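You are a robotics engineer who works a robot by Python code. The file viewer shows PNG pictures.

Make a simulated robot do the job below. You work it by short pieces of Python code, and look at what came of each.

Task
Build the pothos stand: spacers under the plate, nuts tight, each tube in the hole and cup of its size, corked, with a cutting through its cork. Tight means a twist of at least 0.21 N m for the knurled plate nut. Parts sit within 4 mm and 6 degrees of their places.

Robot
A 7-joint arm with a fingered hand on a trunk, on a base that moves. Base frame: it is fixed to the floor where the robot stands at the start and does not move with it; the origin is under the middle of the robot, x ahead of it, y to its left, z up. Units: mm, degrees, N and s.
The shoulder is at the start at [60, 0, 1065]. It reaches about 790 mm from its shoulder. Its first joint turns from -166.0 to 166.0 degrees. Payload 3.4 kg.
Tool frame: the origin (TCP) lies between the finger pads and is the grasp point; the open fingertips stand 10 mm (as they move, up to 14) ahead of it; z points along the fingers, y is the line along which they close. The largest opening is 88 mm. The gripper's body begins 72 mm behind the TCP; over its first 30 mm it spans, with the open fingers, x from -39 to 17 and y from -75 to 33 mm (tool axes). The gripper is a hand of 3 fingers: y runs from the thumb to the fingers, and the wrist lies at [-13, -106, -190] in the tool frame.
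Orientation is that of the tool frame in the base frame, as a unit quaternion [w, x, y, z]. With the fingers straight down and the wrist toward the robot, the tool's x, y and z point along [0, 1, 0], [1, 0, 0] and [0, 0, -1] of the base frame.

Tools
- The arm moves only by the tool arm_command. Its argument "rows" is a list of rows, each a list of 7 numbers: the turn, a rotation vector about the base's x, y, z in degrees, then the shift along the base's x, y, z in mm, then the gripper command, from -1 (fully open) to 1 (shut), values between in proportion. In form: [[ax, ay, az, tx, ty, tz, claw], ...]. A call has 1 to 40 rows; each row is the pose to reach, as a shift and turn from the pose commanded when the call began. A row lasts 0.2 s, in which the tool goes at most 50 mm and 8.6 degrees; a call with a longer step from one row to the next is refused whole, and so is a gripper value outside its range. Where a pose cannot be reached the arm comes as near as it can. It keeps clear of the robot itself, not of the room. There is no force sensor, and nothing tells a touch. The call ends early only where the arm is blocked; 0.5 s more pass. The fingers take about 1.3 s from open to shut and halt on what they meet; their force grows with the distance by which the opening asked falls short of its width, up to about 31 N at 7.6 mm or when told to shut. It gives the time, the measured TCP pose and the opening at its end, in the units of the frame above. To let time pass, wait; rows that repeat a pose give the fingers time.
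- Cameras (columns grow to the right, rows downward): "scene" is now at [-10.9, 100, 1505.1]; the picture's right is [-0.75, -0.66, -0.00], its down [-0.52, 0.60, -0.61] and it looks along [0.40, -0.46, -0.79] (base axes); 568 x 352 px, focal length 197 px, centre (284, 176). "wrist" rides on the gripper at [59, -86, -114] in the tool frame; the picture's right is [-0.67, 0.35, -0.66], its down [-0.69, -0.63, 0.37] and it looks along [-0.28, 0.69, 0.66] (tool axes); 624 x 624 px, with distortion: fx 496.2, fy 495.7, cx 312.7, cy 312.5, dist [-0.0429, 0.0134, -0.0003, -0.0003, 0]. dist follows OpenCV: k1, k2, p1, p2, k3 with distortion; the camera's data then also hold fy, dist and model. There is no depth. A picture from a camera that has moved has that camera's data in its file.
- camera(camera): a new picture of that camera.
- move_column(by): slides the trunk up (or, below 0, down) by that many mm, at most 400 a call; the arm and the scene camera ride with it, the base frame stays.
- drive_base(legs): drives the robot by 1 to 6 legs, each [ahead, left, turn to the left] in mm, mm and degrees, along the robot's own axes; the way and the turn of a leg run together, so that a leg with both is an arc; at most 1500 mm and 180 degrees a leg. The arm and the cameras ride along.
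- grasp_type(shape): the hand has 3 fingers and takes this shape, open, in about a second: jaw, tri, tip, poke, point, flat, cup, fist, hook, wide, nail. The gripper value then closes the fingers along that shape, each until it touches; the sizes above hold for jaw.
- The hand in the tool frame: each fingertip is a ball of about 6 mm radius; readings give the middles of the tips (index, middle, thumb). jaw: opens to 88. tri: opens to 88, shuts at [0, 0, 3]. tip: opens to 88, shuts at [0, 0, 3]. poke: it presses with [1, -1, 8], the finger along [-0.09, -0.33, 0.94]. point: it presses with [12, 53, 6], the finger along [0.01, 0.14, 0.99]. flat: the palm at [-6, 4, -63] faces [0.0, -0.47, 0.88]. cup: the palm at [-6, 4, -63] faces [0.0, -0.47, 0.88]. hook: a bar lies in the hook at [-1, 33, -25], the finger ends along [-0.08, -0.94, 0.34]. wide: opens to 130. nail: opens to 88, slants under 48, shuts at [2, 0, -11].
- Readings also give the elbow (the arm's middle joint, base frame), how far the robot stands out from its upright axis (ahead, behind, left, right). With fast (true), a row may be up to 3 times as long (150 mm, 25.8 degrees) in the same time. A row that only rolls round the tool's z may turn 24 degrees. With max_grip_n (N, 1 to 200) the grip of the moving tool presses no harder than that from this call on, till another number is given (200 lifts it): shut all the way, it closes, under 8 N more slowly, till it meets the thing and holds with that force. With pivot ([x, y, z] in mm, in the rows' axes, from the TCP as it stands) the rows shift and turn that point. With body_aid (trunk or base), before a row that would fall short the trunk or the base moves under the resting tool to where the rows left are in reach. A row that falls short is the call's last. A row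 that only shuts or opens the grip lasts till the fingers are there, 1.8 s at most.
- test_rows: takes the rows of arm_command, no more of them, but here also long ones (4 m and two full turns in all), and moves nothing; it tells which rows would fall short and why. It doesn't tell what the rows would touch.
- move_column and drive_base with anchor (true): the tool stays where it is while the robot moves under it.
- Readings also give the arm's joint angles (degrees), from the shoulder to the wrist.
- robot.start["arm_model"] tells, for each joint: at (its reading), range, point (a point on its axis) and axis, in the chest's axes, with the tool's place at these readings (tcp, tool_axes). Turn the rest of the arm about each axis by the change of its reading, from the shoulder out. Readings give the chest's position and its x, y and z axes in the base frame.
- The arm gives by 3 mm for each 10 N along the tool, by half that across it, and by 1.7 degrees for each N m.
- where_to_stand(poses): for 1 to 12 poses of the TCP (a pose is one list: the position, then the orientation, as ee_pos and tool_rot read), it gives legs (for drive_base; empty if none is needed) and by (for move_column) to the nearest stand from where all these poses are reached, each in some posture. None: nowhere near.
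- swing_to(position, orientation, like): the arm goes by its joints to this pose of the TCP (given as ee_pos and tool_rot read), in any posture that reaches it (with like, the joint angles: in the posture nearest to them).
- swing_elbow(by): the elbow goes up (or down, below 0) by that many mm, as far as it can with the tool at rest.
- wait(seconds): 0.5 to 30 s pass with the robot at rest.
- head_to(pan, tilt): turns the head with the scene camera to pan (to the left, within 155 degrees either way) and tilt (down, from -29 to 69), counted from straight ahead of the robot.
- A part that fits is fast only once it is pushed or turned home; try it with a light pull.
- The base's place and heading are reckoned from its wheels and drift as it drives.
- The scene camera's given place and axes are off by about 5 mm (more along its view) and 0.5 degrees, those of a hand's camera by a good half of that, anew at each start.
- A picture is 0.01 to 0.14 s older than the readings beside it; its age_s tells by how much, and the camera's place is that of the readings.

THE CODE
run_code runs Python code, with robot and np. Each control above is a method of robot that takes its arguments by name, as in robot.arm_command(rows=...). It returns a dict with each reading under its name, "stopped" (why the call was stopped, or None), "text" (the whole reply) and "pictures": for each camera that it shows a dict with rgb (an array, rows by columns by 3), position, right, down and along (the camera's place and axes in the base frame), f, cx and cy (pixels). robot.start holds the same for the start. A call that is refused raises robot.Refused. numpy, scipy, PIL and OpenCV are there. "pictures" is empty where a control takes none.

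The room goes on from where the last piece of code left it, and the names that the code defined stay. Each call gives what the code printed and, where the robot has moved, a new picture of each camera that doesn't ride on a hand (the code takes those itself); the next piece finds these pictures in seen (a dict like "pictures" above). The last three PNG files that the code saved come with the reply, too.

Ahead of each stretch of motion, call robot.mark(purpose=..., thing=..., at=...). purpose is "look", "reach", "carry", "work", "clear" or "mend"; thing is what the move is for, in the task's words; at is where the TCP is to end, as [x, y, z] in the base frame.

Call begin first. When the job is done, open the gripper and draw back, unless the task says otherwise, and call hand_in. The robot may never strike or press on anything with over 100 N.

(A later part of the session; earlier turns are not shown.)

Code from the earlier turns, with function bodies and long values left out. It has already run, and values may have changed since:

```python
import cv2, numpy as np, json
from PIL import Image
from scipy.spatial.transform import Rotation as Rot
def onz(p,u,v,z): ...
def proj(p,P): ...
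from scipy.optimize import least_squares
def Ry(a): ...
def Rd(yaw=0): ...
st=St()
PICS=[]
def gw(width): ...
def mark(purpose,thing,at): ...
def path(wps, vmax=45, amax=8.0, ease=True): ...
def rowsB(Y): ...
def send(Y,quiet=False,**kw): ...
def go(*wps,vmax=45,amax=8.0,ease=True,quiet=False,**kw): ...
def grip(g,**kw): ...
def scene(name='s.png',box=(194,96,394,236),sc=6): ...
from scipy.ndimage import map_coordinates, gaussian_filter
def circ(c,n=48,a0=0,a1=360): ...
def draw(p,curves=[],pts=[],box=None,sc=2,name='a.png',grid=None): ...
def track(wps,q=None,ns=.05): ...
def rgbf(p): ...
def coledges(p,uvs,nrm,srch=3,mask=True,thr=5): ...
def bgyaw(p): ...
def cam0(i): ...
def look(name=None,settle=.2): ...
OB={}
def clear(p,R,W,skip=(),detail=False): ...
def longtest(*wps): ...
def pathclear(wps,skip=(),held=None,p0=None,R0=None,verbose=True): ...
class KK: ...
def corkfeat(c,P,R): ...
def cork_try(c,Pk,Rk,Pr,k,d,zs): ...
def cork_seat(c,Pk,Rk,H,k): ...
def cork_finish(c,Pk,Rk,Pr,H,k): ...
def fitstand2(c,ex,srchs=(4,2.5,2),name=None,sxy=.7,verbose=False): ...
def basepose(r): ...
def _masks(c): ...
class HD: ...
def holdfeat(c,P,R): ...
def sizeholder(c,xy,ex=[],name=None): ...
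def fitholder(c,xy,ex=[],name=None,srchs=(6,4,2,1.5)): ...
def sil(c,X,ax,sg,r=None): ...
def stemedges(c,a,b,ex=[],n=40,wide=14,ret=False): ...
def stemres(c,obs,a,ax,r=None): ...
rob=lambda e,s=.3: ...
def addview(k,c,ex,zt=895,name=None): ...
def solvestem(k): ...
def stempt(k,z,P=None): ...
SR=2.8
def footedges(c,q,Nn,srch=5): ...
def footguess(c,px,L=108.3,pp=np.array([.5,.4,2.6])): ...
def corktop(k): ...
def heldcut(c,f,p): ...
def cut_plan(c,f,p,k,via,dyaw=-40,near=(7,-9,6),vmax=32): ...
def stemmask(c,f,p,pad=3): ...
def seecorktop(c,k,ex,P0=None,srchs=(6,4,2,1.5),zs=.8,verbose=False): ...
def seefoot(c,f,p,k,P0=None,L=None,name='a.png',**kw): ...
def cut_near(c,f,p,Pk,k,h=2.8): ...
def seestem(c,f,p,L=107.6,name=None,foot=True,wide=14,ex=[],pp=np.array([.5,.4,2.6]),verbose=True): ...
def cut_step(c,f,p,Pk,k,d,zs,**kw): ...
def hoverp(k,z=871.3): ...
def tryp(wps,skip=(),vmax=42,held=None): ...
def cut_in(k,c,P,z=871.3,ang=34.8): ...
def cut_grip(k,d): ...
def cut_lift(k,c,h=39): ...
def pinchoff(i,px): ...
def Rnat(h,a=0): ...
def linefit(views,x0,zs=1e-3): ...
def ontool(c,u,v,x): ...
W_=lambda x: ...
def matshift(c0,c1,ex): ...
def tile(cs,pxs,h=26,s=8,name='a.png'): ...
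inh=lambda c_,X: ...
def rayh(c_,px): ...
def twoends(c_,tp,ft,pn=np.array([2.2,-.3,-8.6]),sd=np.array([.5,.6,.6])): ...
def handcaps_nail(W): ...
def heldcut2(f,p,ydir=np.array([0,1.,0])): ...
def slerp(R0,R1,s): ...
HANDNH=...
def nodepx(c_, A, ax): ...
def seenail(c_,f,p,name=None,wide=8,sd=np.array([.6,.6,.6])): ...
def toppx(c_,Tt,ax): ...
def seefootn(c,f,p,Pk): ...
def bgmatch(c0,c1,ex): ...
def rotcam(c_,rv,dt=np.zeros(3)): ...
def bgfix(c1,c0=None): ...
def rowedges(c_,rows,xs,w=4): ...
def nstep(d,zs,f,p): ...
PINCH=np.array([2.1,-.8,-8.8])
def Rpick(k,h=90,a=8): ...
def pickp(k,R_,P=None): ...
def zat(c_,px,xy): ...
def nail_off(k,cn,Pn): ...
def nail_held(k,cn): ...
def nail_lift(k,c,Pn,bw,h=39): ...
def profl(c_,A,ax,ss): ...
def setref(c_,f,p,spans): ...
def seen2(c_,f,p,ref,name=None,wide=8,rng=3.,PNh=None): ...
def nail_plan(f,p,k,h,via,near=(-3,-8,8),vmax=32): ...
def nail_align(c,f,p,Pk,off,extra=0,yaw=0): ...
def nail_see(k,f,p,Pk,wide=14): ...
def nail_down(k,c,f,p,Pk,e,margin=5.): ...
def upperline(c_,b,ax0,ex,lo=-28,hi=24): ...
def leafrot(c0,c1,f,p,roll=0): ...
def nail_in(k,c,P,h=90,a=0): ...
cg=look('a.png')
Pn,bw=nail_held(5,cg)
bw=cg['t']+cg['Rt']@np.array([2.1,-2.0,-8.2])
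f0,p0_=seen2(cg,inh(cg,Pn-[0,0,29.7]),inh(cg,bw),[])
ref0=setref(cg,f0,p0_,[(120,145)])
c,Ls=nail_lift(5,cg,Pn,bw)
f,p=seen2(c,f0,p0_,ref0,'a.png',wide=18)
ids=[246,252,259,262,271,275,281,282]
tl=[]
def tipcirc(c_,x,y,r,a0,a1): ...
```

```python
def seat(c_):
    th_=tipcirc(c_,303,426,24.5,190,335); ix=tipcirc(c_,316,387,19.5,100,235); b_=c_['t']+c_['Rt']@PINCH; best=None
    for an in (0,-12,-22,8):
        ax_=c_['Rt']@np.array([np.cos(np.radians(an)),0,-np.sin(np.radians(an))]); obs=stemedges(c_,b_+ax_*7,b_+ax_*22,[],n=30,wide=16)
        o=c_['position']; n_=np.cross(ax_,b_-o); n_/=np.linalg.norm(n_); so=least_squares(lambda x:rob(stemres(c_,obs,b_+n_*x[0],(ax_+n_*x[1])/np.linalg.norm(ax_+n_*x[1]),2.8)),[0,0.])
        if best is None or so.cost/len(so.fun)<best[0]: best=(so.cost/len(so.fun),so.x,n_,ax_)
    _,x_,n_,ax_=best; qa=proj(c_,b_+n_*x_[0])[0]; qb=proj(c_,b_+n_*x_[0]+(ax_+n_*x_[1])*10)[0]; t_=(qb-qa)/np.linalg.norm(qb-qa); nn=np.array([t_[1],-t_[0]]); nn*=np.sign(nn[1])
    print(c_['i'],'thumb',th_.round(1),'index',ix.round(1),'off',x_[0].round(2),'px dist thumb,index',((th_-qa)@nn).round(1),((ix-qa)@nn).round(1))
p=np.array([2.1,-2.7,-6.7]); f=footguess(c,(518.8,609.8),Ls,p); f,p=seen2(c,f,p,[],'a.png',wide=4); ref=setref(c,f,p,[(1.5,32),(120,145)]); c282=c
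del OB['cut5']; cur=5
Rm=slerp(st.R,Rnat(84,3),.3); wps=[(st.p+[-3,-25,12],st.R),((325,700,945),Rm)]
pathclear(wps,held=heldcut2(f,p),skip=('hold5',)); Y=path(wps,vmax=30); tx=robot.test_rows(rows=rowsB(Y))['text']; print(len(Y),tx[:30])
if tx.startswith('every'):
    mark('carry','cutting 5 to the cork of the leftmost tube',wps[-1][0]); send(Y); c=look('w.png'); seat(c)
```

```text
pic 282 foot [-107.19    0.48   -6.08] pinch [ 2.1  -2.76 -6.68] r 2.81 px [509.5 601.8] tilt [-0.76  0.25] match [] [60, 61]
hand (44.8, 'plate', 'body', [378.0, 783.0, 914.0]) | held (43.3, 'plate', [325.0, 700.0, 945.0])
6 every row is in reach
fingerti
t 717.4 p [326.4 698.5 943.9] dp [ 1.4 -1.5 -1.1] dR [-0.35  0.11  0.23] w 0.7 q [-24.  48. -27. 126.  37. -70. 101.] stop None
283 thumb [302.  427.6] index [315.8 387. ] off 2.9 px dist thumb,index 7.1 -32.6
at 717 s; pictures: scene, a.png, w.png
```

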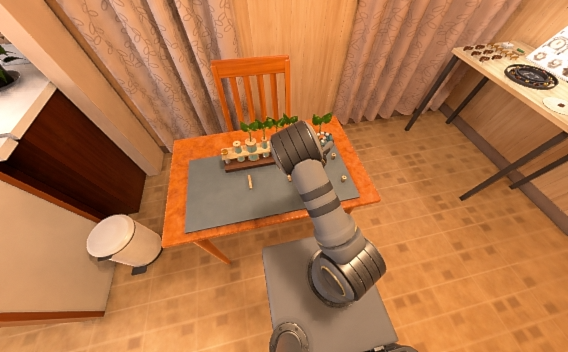

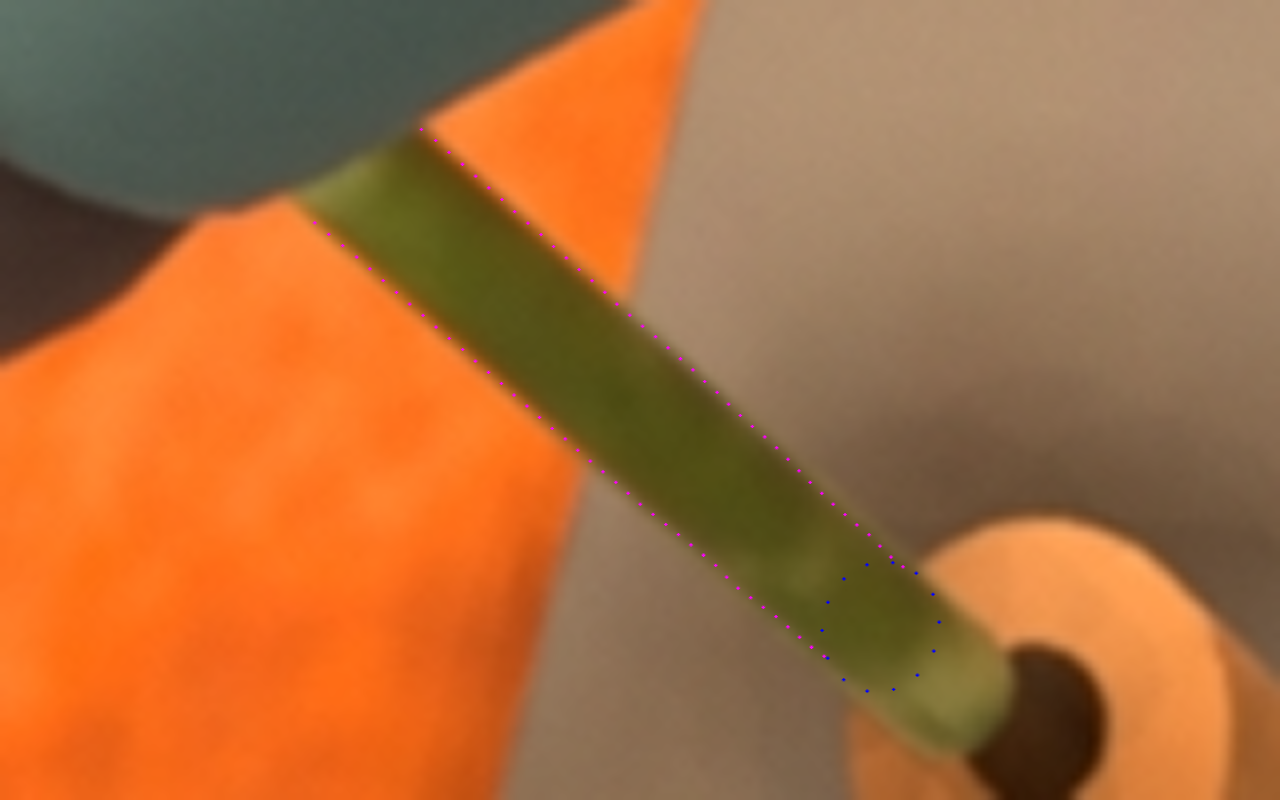

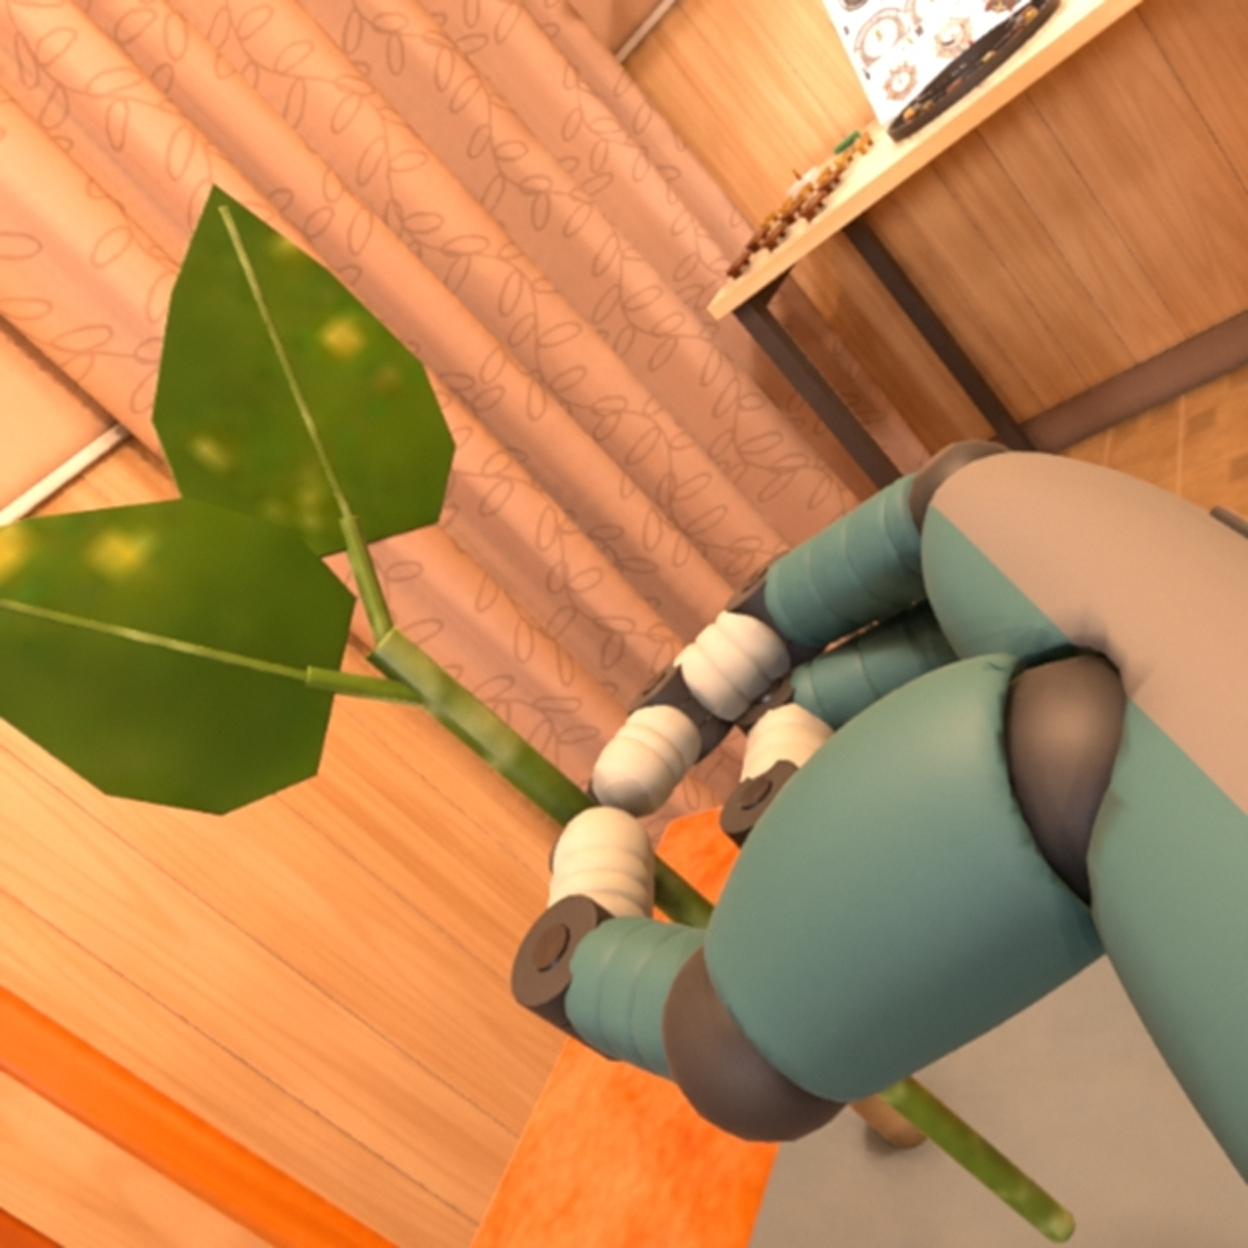

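```python
def seen3(c_,f,p,wide=8,name=None,PNh=None):
    W=lambda x:c_['t']+c_['Rt']@x; A=W(f); L=np.linalg.norm(p-f); ax=c_['Rt']@(p-f)/L; PNh=p.copy() if PNh is None else PNh; o=c_['position']; I=rgbf(PICS[c_['i']])
    def tipof(A,ax): d=A-o; d=d-ax*(d@ax); return A-2.8*d/np.linalg.norm(d)
    for it in range(3):
        obs=stemedges(c_,A+ax*4,A+ax*134,HANDNH,n=140,wide=wide if it==0 else 1)
        qt=proj(c_,tipof(A,ax))[0]; tt=qt-proj(c_,tipof(A+ax*10,ax))[0]; tt/=np.linalg.norm(tt); nn=np.array([-tt[1],tt[0]]); sj=0
        if it>0:
            ts=np.arange(-9,9,.1); Pq=qt+ts[:,None]*tt; pr=np.mean([np.stack([map_coordinates(I[...,j],[(Pq+k*nn)[:,1],(Pq+k*nn)[:,0]],order=1,mode='nearest') for j in range(3)],1) for k in (-1,0,1)],0)
            G=pr[:,1]-.72*pr[:,0]-.45*pr[:,2]; S_=G[:-16]-G[16:]; j=S_.argmax(); qt=qt+ts[j+8]*tt; sj=S_[j]
        def un(x):
            a=x[:3]; d=np.r_[1,x[3:5]]; d/=np.linalg.norm(d); return W(a),c_['Rt']@d,a,d
        def res(x):
            A_,ax_,a,d=un(x)
            return np.r_[rob(stemres(c_,obs,A_,ax_,x[5]))*.3,(proj(c_,tipof(A_,ax_))[0]-qt)@tt/.1,(a+d*L-PNh)/[.1,.4,.4],(x[5]-2.8)/.15]
        d0=c_['Rt'].T@ax; so=least_squares(res,np.r_[inh(c_,A),d0[1:]/d0[0],2.8],method='lm'); A,ax,a,d=un(so.x)
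    print('pic',c_['i'],'foot',a.round(2),'pinch',(a+d*L).round(2),'r',so.x[5].round(2),'px',proj(c_,A)[0].round(1),'tilt',np.degrees(ax[:2]).round(2),'edge',round(sj,1),[len(o_[1]) for o_ in obs])
    if name: draw(c_,[circ([*A,2.8],14)],[o_[2] for o_ in obs],box=(420,524,580,624),sc=8,name=name)
    return a,a+d*L
c275=cam0(275); c274=cam0(274); c273=cam0(273); c271=cam0(271)
seen3(c271,np.array([-107.98,3.87,-11.21]),np.array([2.15,-1.15,-8.56])); seen3(c273,np.array([-106.14,3.97,-27.99]),np.array([2.22,-1.58,-8.28]))
P5=np.array([2.1,-2.75,-6.7]); print(Ls)
f2,p2=seen3(c282,footguess(c282,(518.8,609.8),Ls,P5),P5); ref=setref(c282,f2,p2,[(1.5,32),(120,145)])
f,p=seen3(c,footguess(c,(529,612),Ls,P5),P5,name='a.png'); print('angle about y',np.degrees(np.arcsin((f-p)[2]/Ls)).round(2))
for h in (80,86,92):
    for a in (4,12):
        R_=Rnat(h,a); t0=corktop(2)-R_@PINCH; print(h,a,[(dz,clear(t0+[0,0,dz],R_,2,(),True)) for dz in (26,32,70)],longtest((t0+[0,0,115],R_),(t0+[0,0,28],R_))[:90])
```

```text
pic 271 foot [-107.98    3.78  -11.33] pinch [ 2.15 -1.16 -8.57] r 2.79 px [525.2 593.6] tilt [-3.14  2.2 ] edge 24.6 [57, 59]
pic 273 foot [-106.15    3.98  -27.99] pinch [ 2.22 -1.61 -8.32] r 2.79 px [569.6 590.4] tilt [-0.05  2.04] edge 22.1 [62, 63]
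109.33425692057315
pic 282 foot [-107.2    -2.13   -9.7 ] pinch [ 2.1  -2.81 -6.74] r 2.77 px [518.5 609.7] tilt [0.31 2.28] edge 6.8 [62, 63]
pic 283 foot [-107.     -3.06  -13.79] pinch [ 2.1  -2.77 -6.67] r 2.79 px [529.2 612.5] tilt [0.51 3.45] edge 16.9 [64, 65]
angle about y -3.73
80 4 [(26, (6.6, 'k2', 'mmid')), (32, (12.5, 'k2', 'mmid')), (70, (10.4, 'pl5', 'itip'))] every row is in reach
80 12 [(26, (4.4, 'k2', 'mmid')), (32, (10.4, 'k2', 'mmid')), (70, (10.4, 'pl5', 'itip'))] every row is in reach
86 4 [(26, (6.6, 'k2', 'mmid')), (32, (12.5, 'k2', 'mmid')), (70, (8.8, 'pl5', 'imid'))] every row is in reach
86 12 [(26, (4.4, 'k2', 'mmid')), (32, (10.4, 'k2', 'mmid')), (70, (8.9, 'pl5', 'imid'))] every row is in reach
92 4 [(26, (6.6, 'k2', 'mmid')), (32, (12.2, 'k5', 'mprox')), (70, (6.7, 'pl5', 'imid'))] every row is in reach
92 12 [(26, (4.4, 'k2', 'mmid')), (32, (9.9, 'k5', 'mprox')), (70, (6.5, 'pl5', 'mprox'))] every row is in reach
at 717 s; pictures: scene, a.png
```

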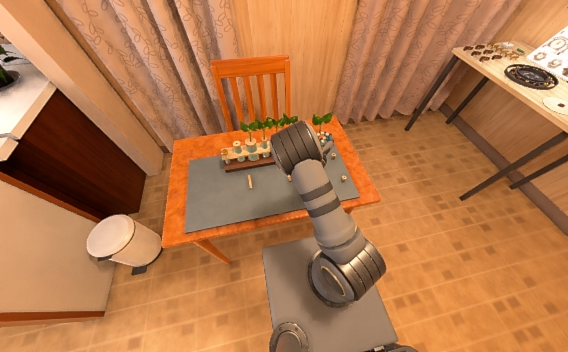

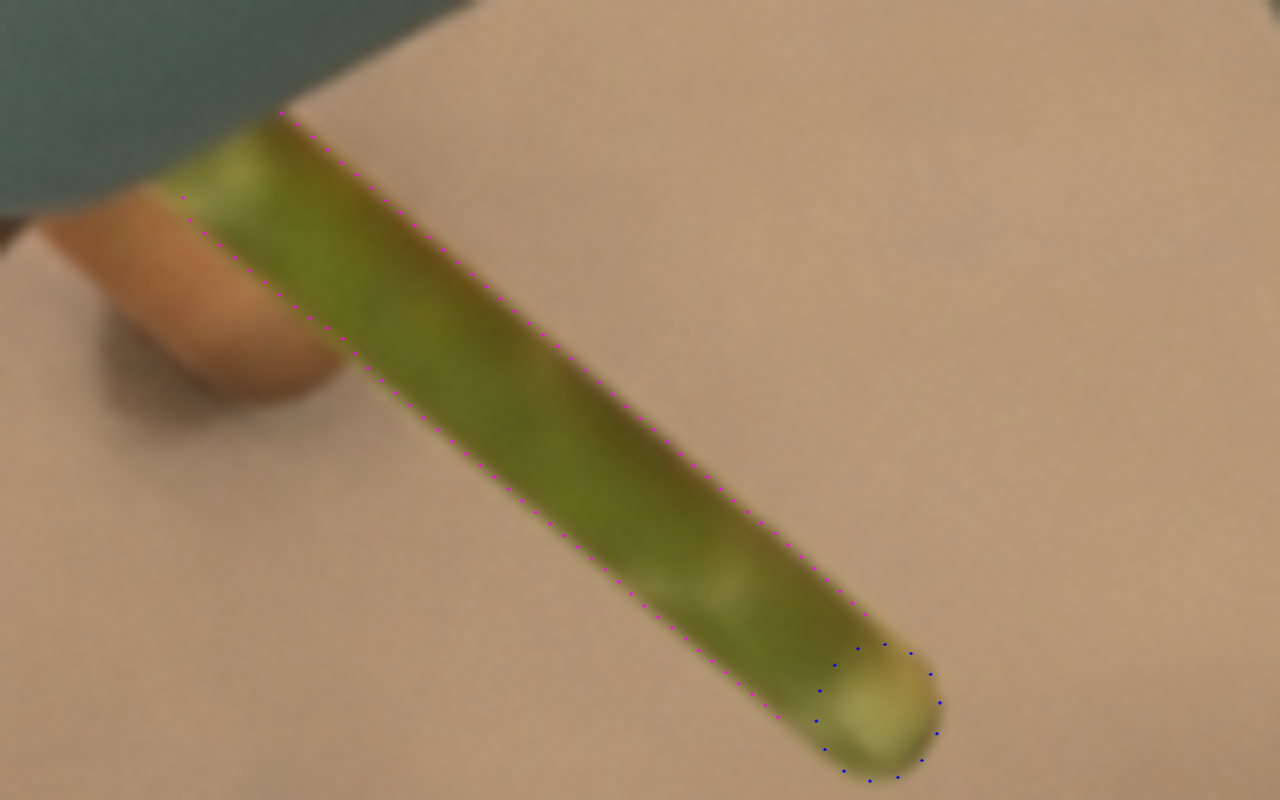

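```python
fa=p+Ry(3.5).T@(f-p)
Y,t,Rn,ok=nail_plan(fa,p,2,79,[((250,692,990),.25),((130,695,1018),.65),((25,715,1024),.95)],near=(-2,-6,8),vmax=34)
if ok:
    mark('carry','cutting 5 to the cork of the leftmost tube',t+[-2,-6,8]); send(Y); c=look('w.png'); seat(c)
```

```text
hand (23.8, 'pl5', 'mprox', [-6.0, 765.0, 1012.0]) | held (24.2, 'pl5', [-6.0, 765.0, 1012.0])
down hand (8.8, 'k5', 'mprox', [-4.0, 771.0, 918.0]) | held (8.4, 'pl5', [-4.0, 771.0, 918.0])
13 every row is in reach
fingertips at the last pose, as now bent (base frame): [[697.0, -288.0, 1013.0], [672.0, -262.0, 9 | every row is in reach
[-49.  70. -12.  56.  96. -88.  39.   0.] 128.17136741503188
t 720.5 p [  -5.8  765.6 1011.3] dp [ 0.1  0.6 -0.5] dR [-0.05 -0.21  0.14] w 0.1 q [-46.  70.  -6.  55.  90. -91.  39.] stop None
284 thumb [302.3 426.7] index [315.2 389.2] off 3.33 px dist thumb,index 5.6 -32.9
at 720 s; pictures: scene, w.png
```

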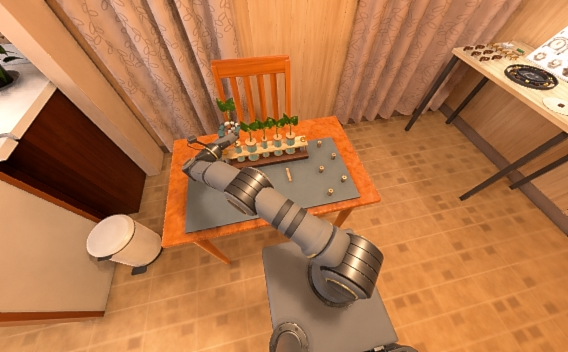

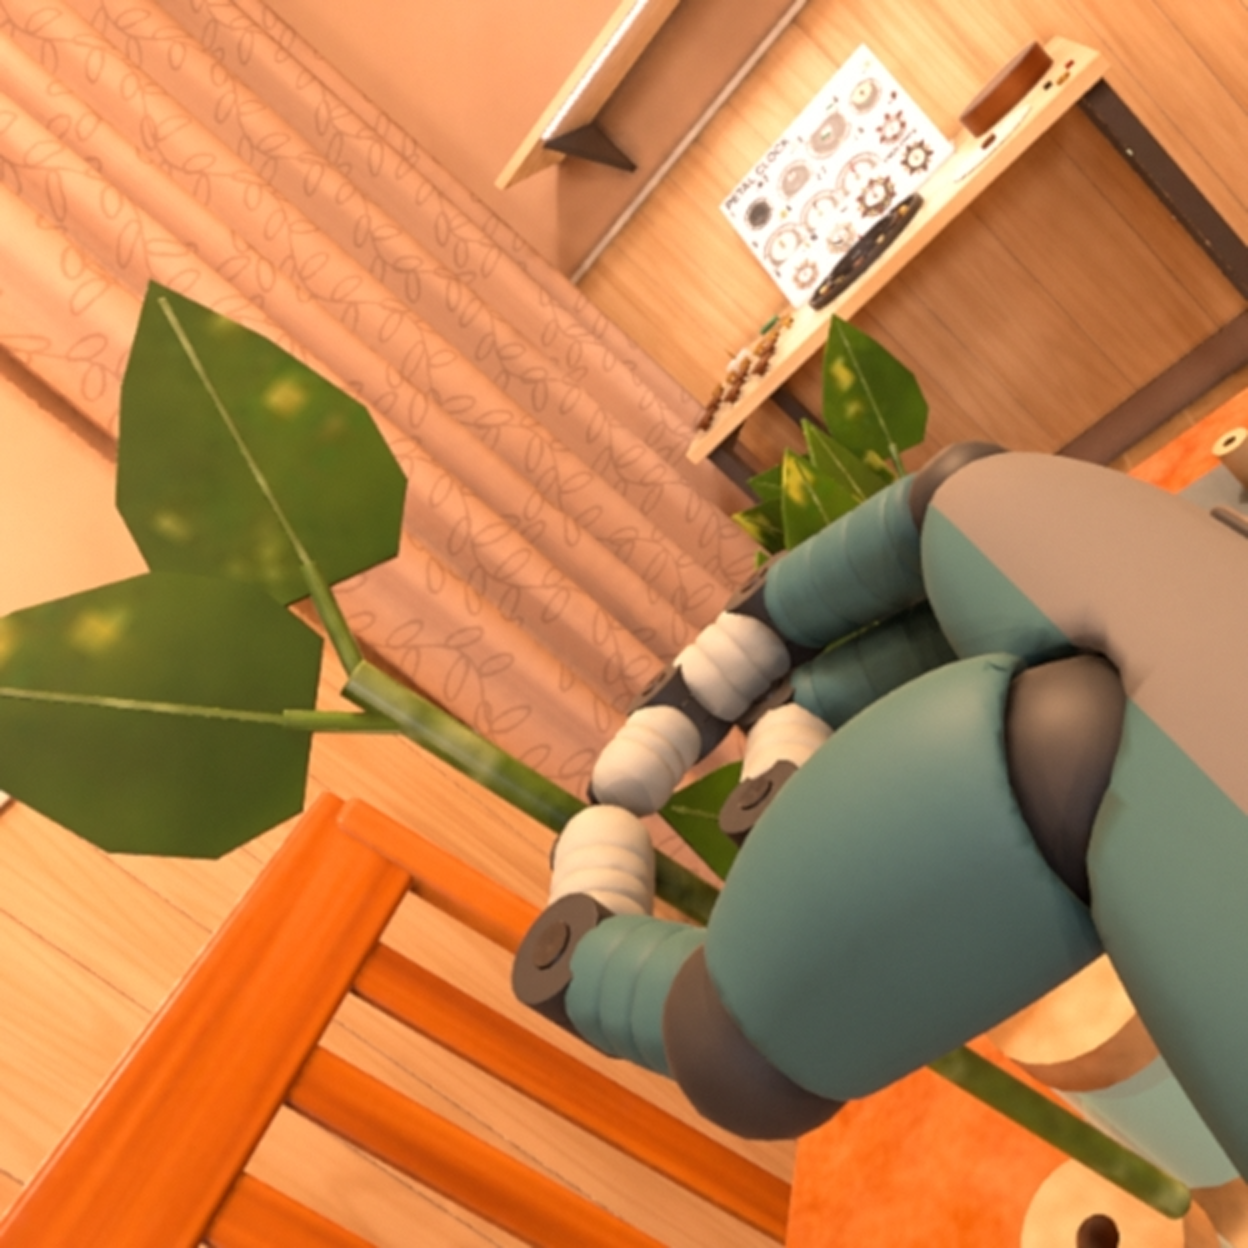

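```python
def nail_see3(k,f,p,Pk,wide=8,cn=None):
    cn=look('w.png') if cn is None else cn; f,p=seen3(cn,f,p,wide=wide); seen2(cn,f,p,ref,wide=3); print('angle about y',np.degrees(np.arcsin((f-p)[2]/np.linalg.norm(f-p))).round(2))
    Pk,Rk=seecorktop(cn,k,HANDNH+[stemmask(cn,f,p)],Pk,verbose=True,zs=.4); a=cn['t']+cn['Rt']@f; e=a-Pk
    print('foot-hole',e.round(2),'hand dev',(cn['t']-st.p).round(2)); KK.ids=(0,1); X,_,i_=corkfeat(cn,Pk,Rk)
    draw(cn,[Pk+X[i_>=0]@Rk.T,circ([*a,SR],16)],box=(464,524,624,624),sc=8,name='a.png'); return cn,f,p,Pk,e
P5=np.array([2.2,-2.6,-5.9]); c,f,p,Pk,e=nail_see3(2,footguess(c,(586.5,599.5),Ls,P5),P5,corktop(2)+[.5,0,.4],cn=c)
Y,tp=nail_align(c,f,p,Pk,np.array([0,0,2.6]),extra=.3)
```

```text
pic 284 foot [-103.12   -0.52  -35.08] pinch [ 2.2  -2.81 -5.79] r 2.8 px [587.3 599.9] tilt [0.22 8.33] edge 24.7 [66, 68]
pic 284 foot [-103.06   -0.68  -35.32] pinch [ 2.19 -2.82 -5.81] r 2.79 px [588.  600.3] tilt [0.31 8.43] match [(np.float64(0.0), np.float64(0.97)), (np.float64(0.0), np.float64(0.98))] [67, 69]
angle about y -15.54
P [ -7.32 763.48 896.15] yaw -0.0 tilt [0.1 0. ] sd [0.3 0.2 0.4 0.3 0.4 0.6] [(0, 9, 0.06), (1, 8, 0.02), (2, 3, 0.1)]
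foot-hole [ -2.5  -19.36   8.31] hand dev [ 0.45  0.44 -0.6 ]
d [ 2.1  3.6 -3.7] rv [ 8.7 -0.3  0. ] ff [-103.    -0.5  -35.6]
every row is in reach
fingerti (16.6, 'pl5', 'mprox') every row is in reach
at 720 s; pictures: scene, a.png
```

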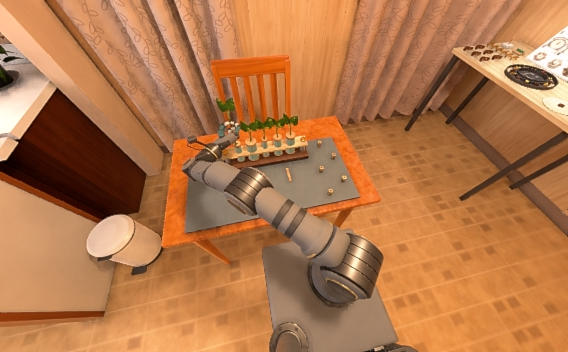

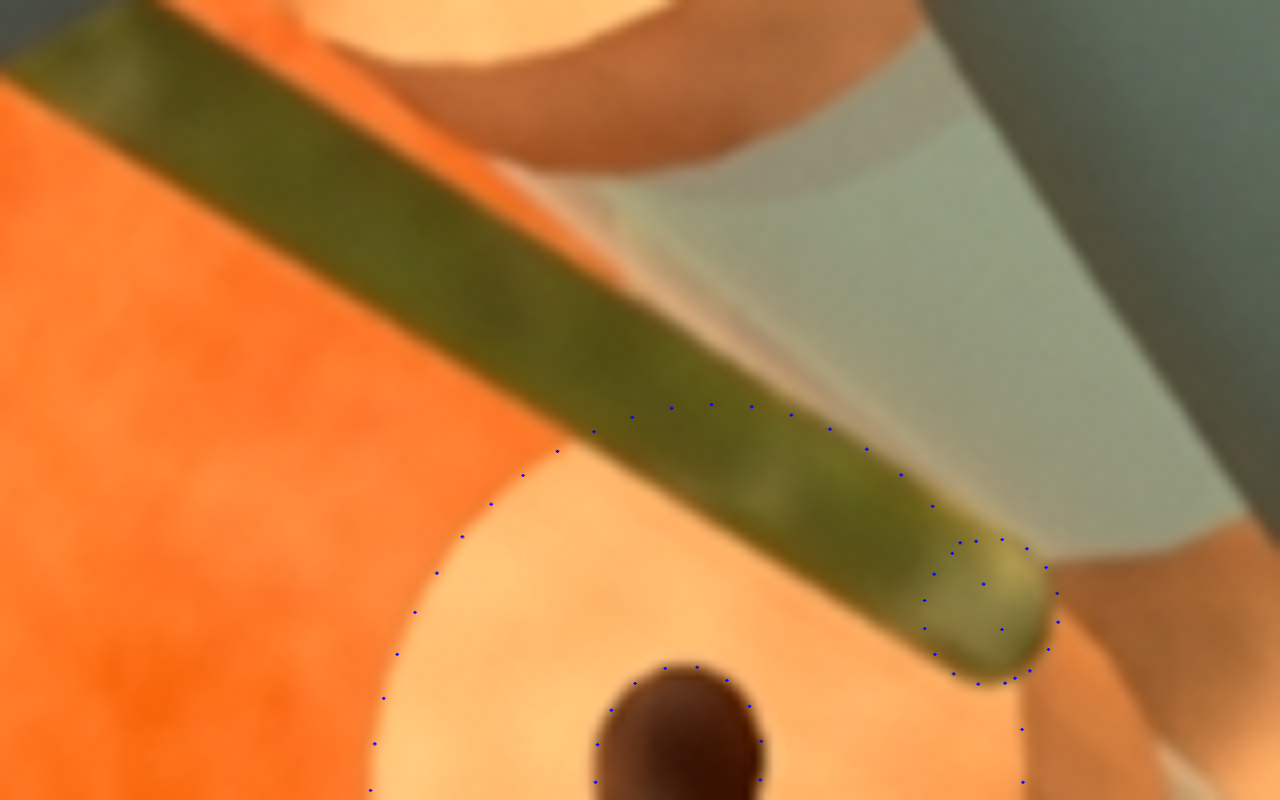

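```python
yl=Y[-1]; Y=np.array([[*(yl[:5]*w),yl[5]*wz,1.] for w,wz in ((.2,0),(.55,.2),(.85,.6),(1,1))])
mark('carry','cutting 5 into the cork',tp); send(Y); c,f,p,Pk,e=nail_see3(2,f,p,Pk,wide=12); seat(c)
```

```text
t 722.3 p [  -2.9  768.8 1006.4] dp [ 0.9  0.2 -1.7] dR [-0.02 -0.15  0.23] w 0.0 q [-46.  76.  -8.  48.  88. -93.  45.] stop None
pic 285 foot [-102.25   -2.65  -37.94] pinch [ 2.19 -3.04 -5.6 ] r 2.55 px [595.6 605.7] tilt [1.25 1.17] edge 18.3 [13, 20]
pic 285 foot [-102.29   -3.32  -37.8 ] pinch [ 2.2  -2.98 -5.6 ] r 2.7 px [595.3 608. ] tilt [1.61 1.02] match [(np.float64(-3.0), np.float64(0.07)), (np.float64(-3.0), np.float64(0.43))] [6, 22]
angle about y -17.21
P [ -7.05 763.88 896.2 ] yaw 0.0 tilt [-0.  0.] sd [0.3 0.3 0.4 0.4 0.4 0.6] [(0, 11, 0.06), (1, 1, 0.08)]
foot-hole [-2.42 -2.57  2.24] hand dev [ 0.88  0.29 -1.02]
285 thumb [311.5 418.4] index [312.9 388.6] off 3.14 px dist thumb,index -5.6 -31.6
at 722 s; pictures: scene, w.png, a.png
```

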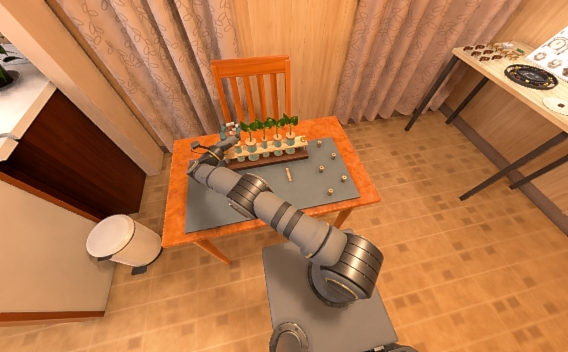

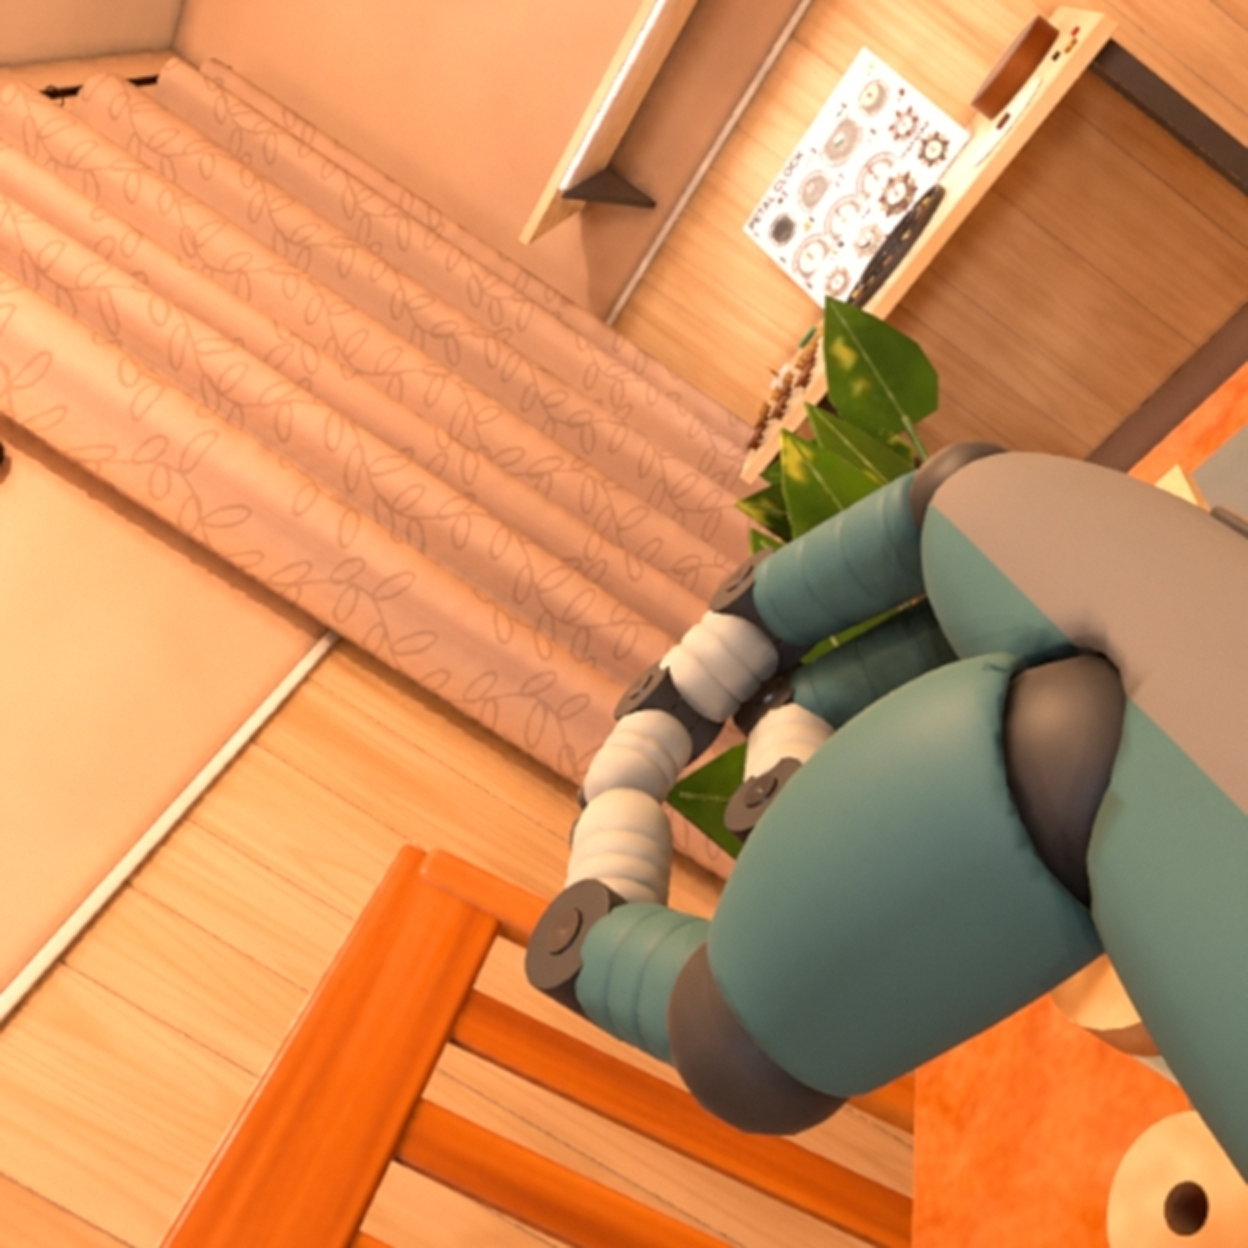

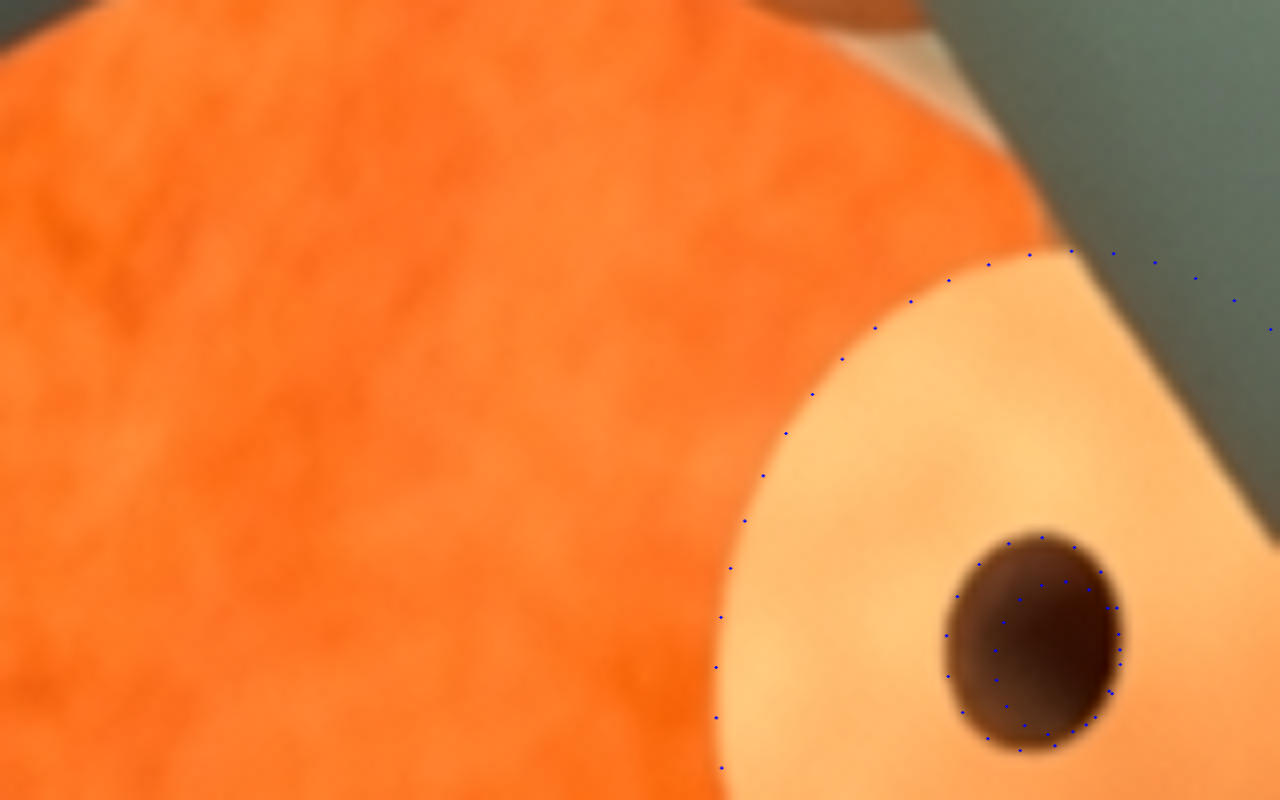

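```python
sc_=scene('s.png',(140,50,330,260),6); print(sc_['position'],sc_['along']); print(st.r['text'])
print([ (n,onz(sc_,*q,762).round(0)) for n,q in dict(FL=(172,140),FR=(335,117),NL=(163,243)).items()])
```

```text
[  65.14613629  159.76382859 1499.6       ] [ 0.12592944  0.54590757 -0.8283    ]
clock: 722.3
ee_pos: [711.0, -292.5, 1006.4]
tool_rot: [0.223, 0.576, -0.18, 0.766]
grip_width: 0.0
shape: nail
fingertips: [[4.4, 2.6, -10.9], [-6.5, -2.8, -48.1], [2.4, -6.4, -13.1]]
joint angles: [-45.5, 76.5, -8.4, 48.0, 87.9, -93.3, 44.7]
elbow: [352.4, -179.6, 1091.6]
joints allow a turn about the tool's z of: [110.0, -360.0]
trunk travel left (down, up): [-538.0, 52.0]
robot x, y, heading: [55.5, -247.1, -23.2]
stands out: [620.0, 270.0, 418.0, 267.0]
chest position: [54.0, -248.6, 1064.9]
chest axes: [[0.917, -0.399, 0.0001], [0.399, 0.917, -0.0012], [0.0004, 0.0011, 1.0]]
head pan, tilt: [-12.0, 55.9]
[('FL', array([-335.,  992.,  762.])), ('FR', array([549., 975., 762.])), ('NL', array([-322.,  455.,  762.]))]
at 722 s; pictures: s.png
```

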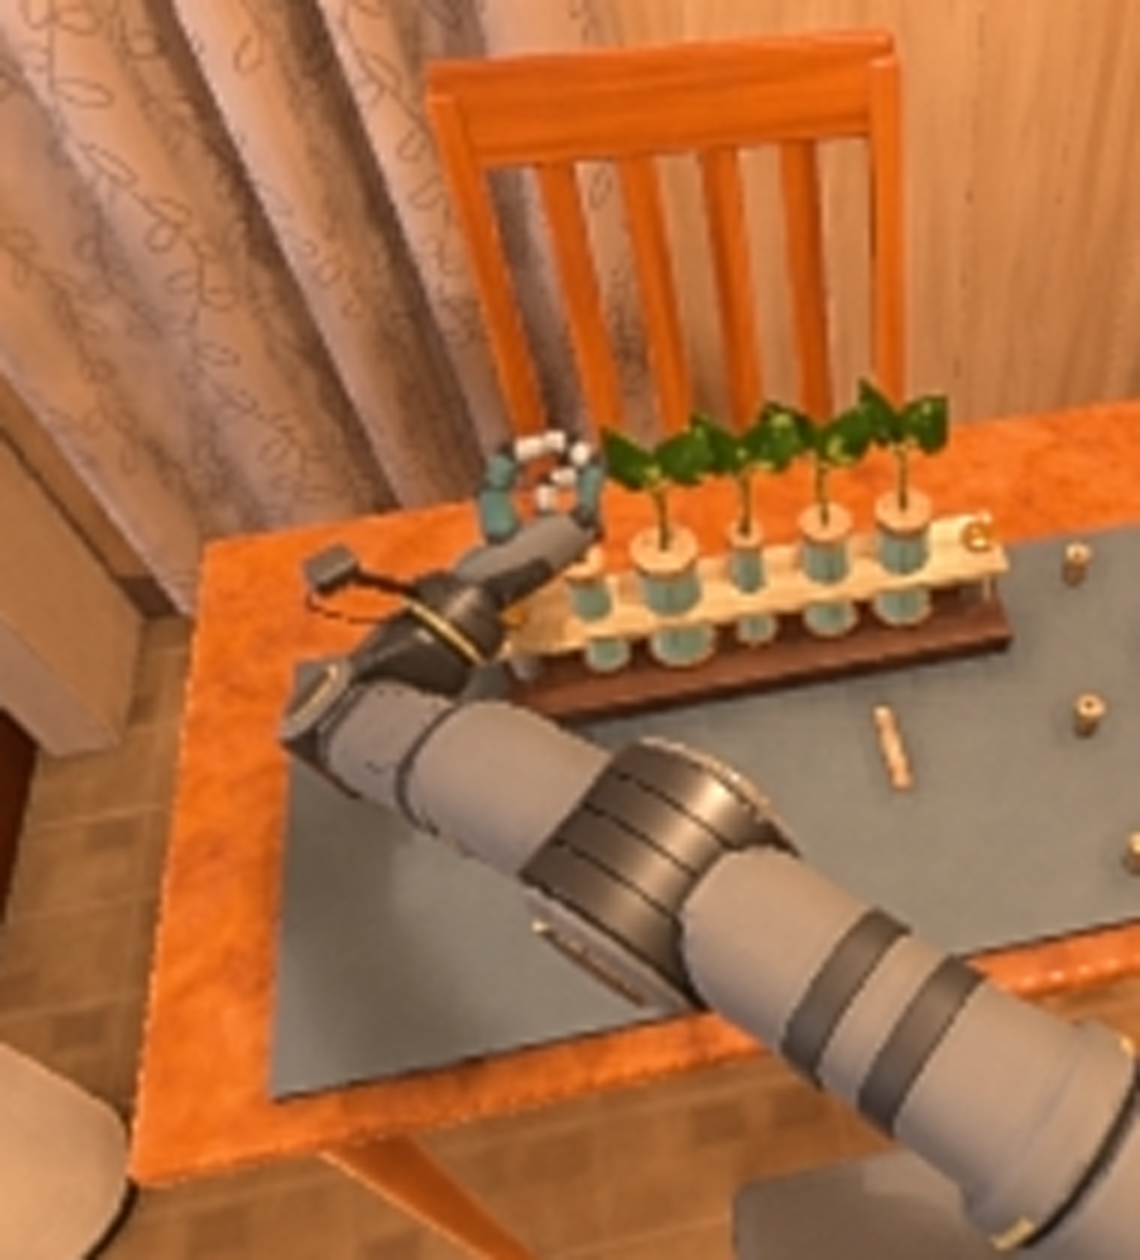

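```python
RL=Rd(22); print(np.degrees(Rot.from_matrix(RL@st.R.T).magnitude()))
wps=[(st.p+[-6,-30,18],slerp(st.R,RL,.08),gw(15)),((-15,712,1040),slerp(st.R,RL,.5),gw(30)),((-20,715,1020),RL,gw(40))]
Y=tryp(wps,vmax=40); print(track(wps)[::3].round(0))
```

```text
147.399236480365
hand (24.9, 'pl5', 'mprox', [-5.0, 761.0, 1013.0]) | held None
20 every row is in reach fingertips at the last pose, as now bent (base frame): [[671.0, -253.0, 1030.0], [666.0, -264.0, 1067.0], [662.0, -255.0, 1032.0]]
 q [-36.  27. -17.  83.  13.  34.  -7.   0.] elbow max 120.0
[[-48.  70. -10.  60.  87. -92.  47.   0.]
 [-55.  50. -15.  94.  76. -81.  45.   0.]
 [-57.  36. -20. 112.  60. -67.  37.   0.]
 [-56.  24. -24. 120.  43. -49.  25.   0.]
 [-53.  17. -28. 117.  30. -24.  13.   0.]
 [-45.  18. -24. 105.  18.   4.   5.   0.]
 [-37.  26. -17.  86.  13.  31.  -6.   0.]]
at 722 s; pictures: scene
```

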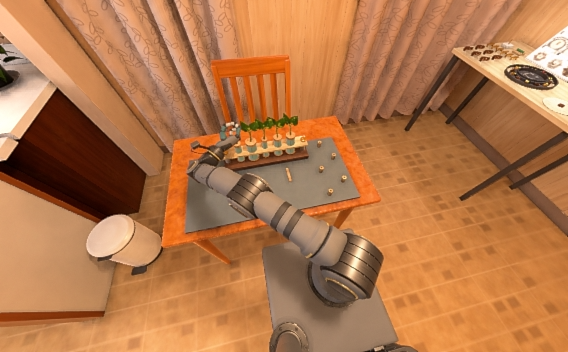

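```python
mark('mend','fallen last cutting (look for it)',wps[1][0]); go(*wps[:2],vmax=40); c=look('w.png'); sc_=scene('s.png',(140,50,330,260),6)
```

```text
t 724.9 p [ -14.6  712.5 1038.3] dp [ 0.4  0.5 -1.7] dR [-0.11  0.08 -0.05] w 29.4 q [-53.  24. -20. 119.  44. -50.  24.] stop None
at 725 s; pictures: scene, w.png, s.png
```

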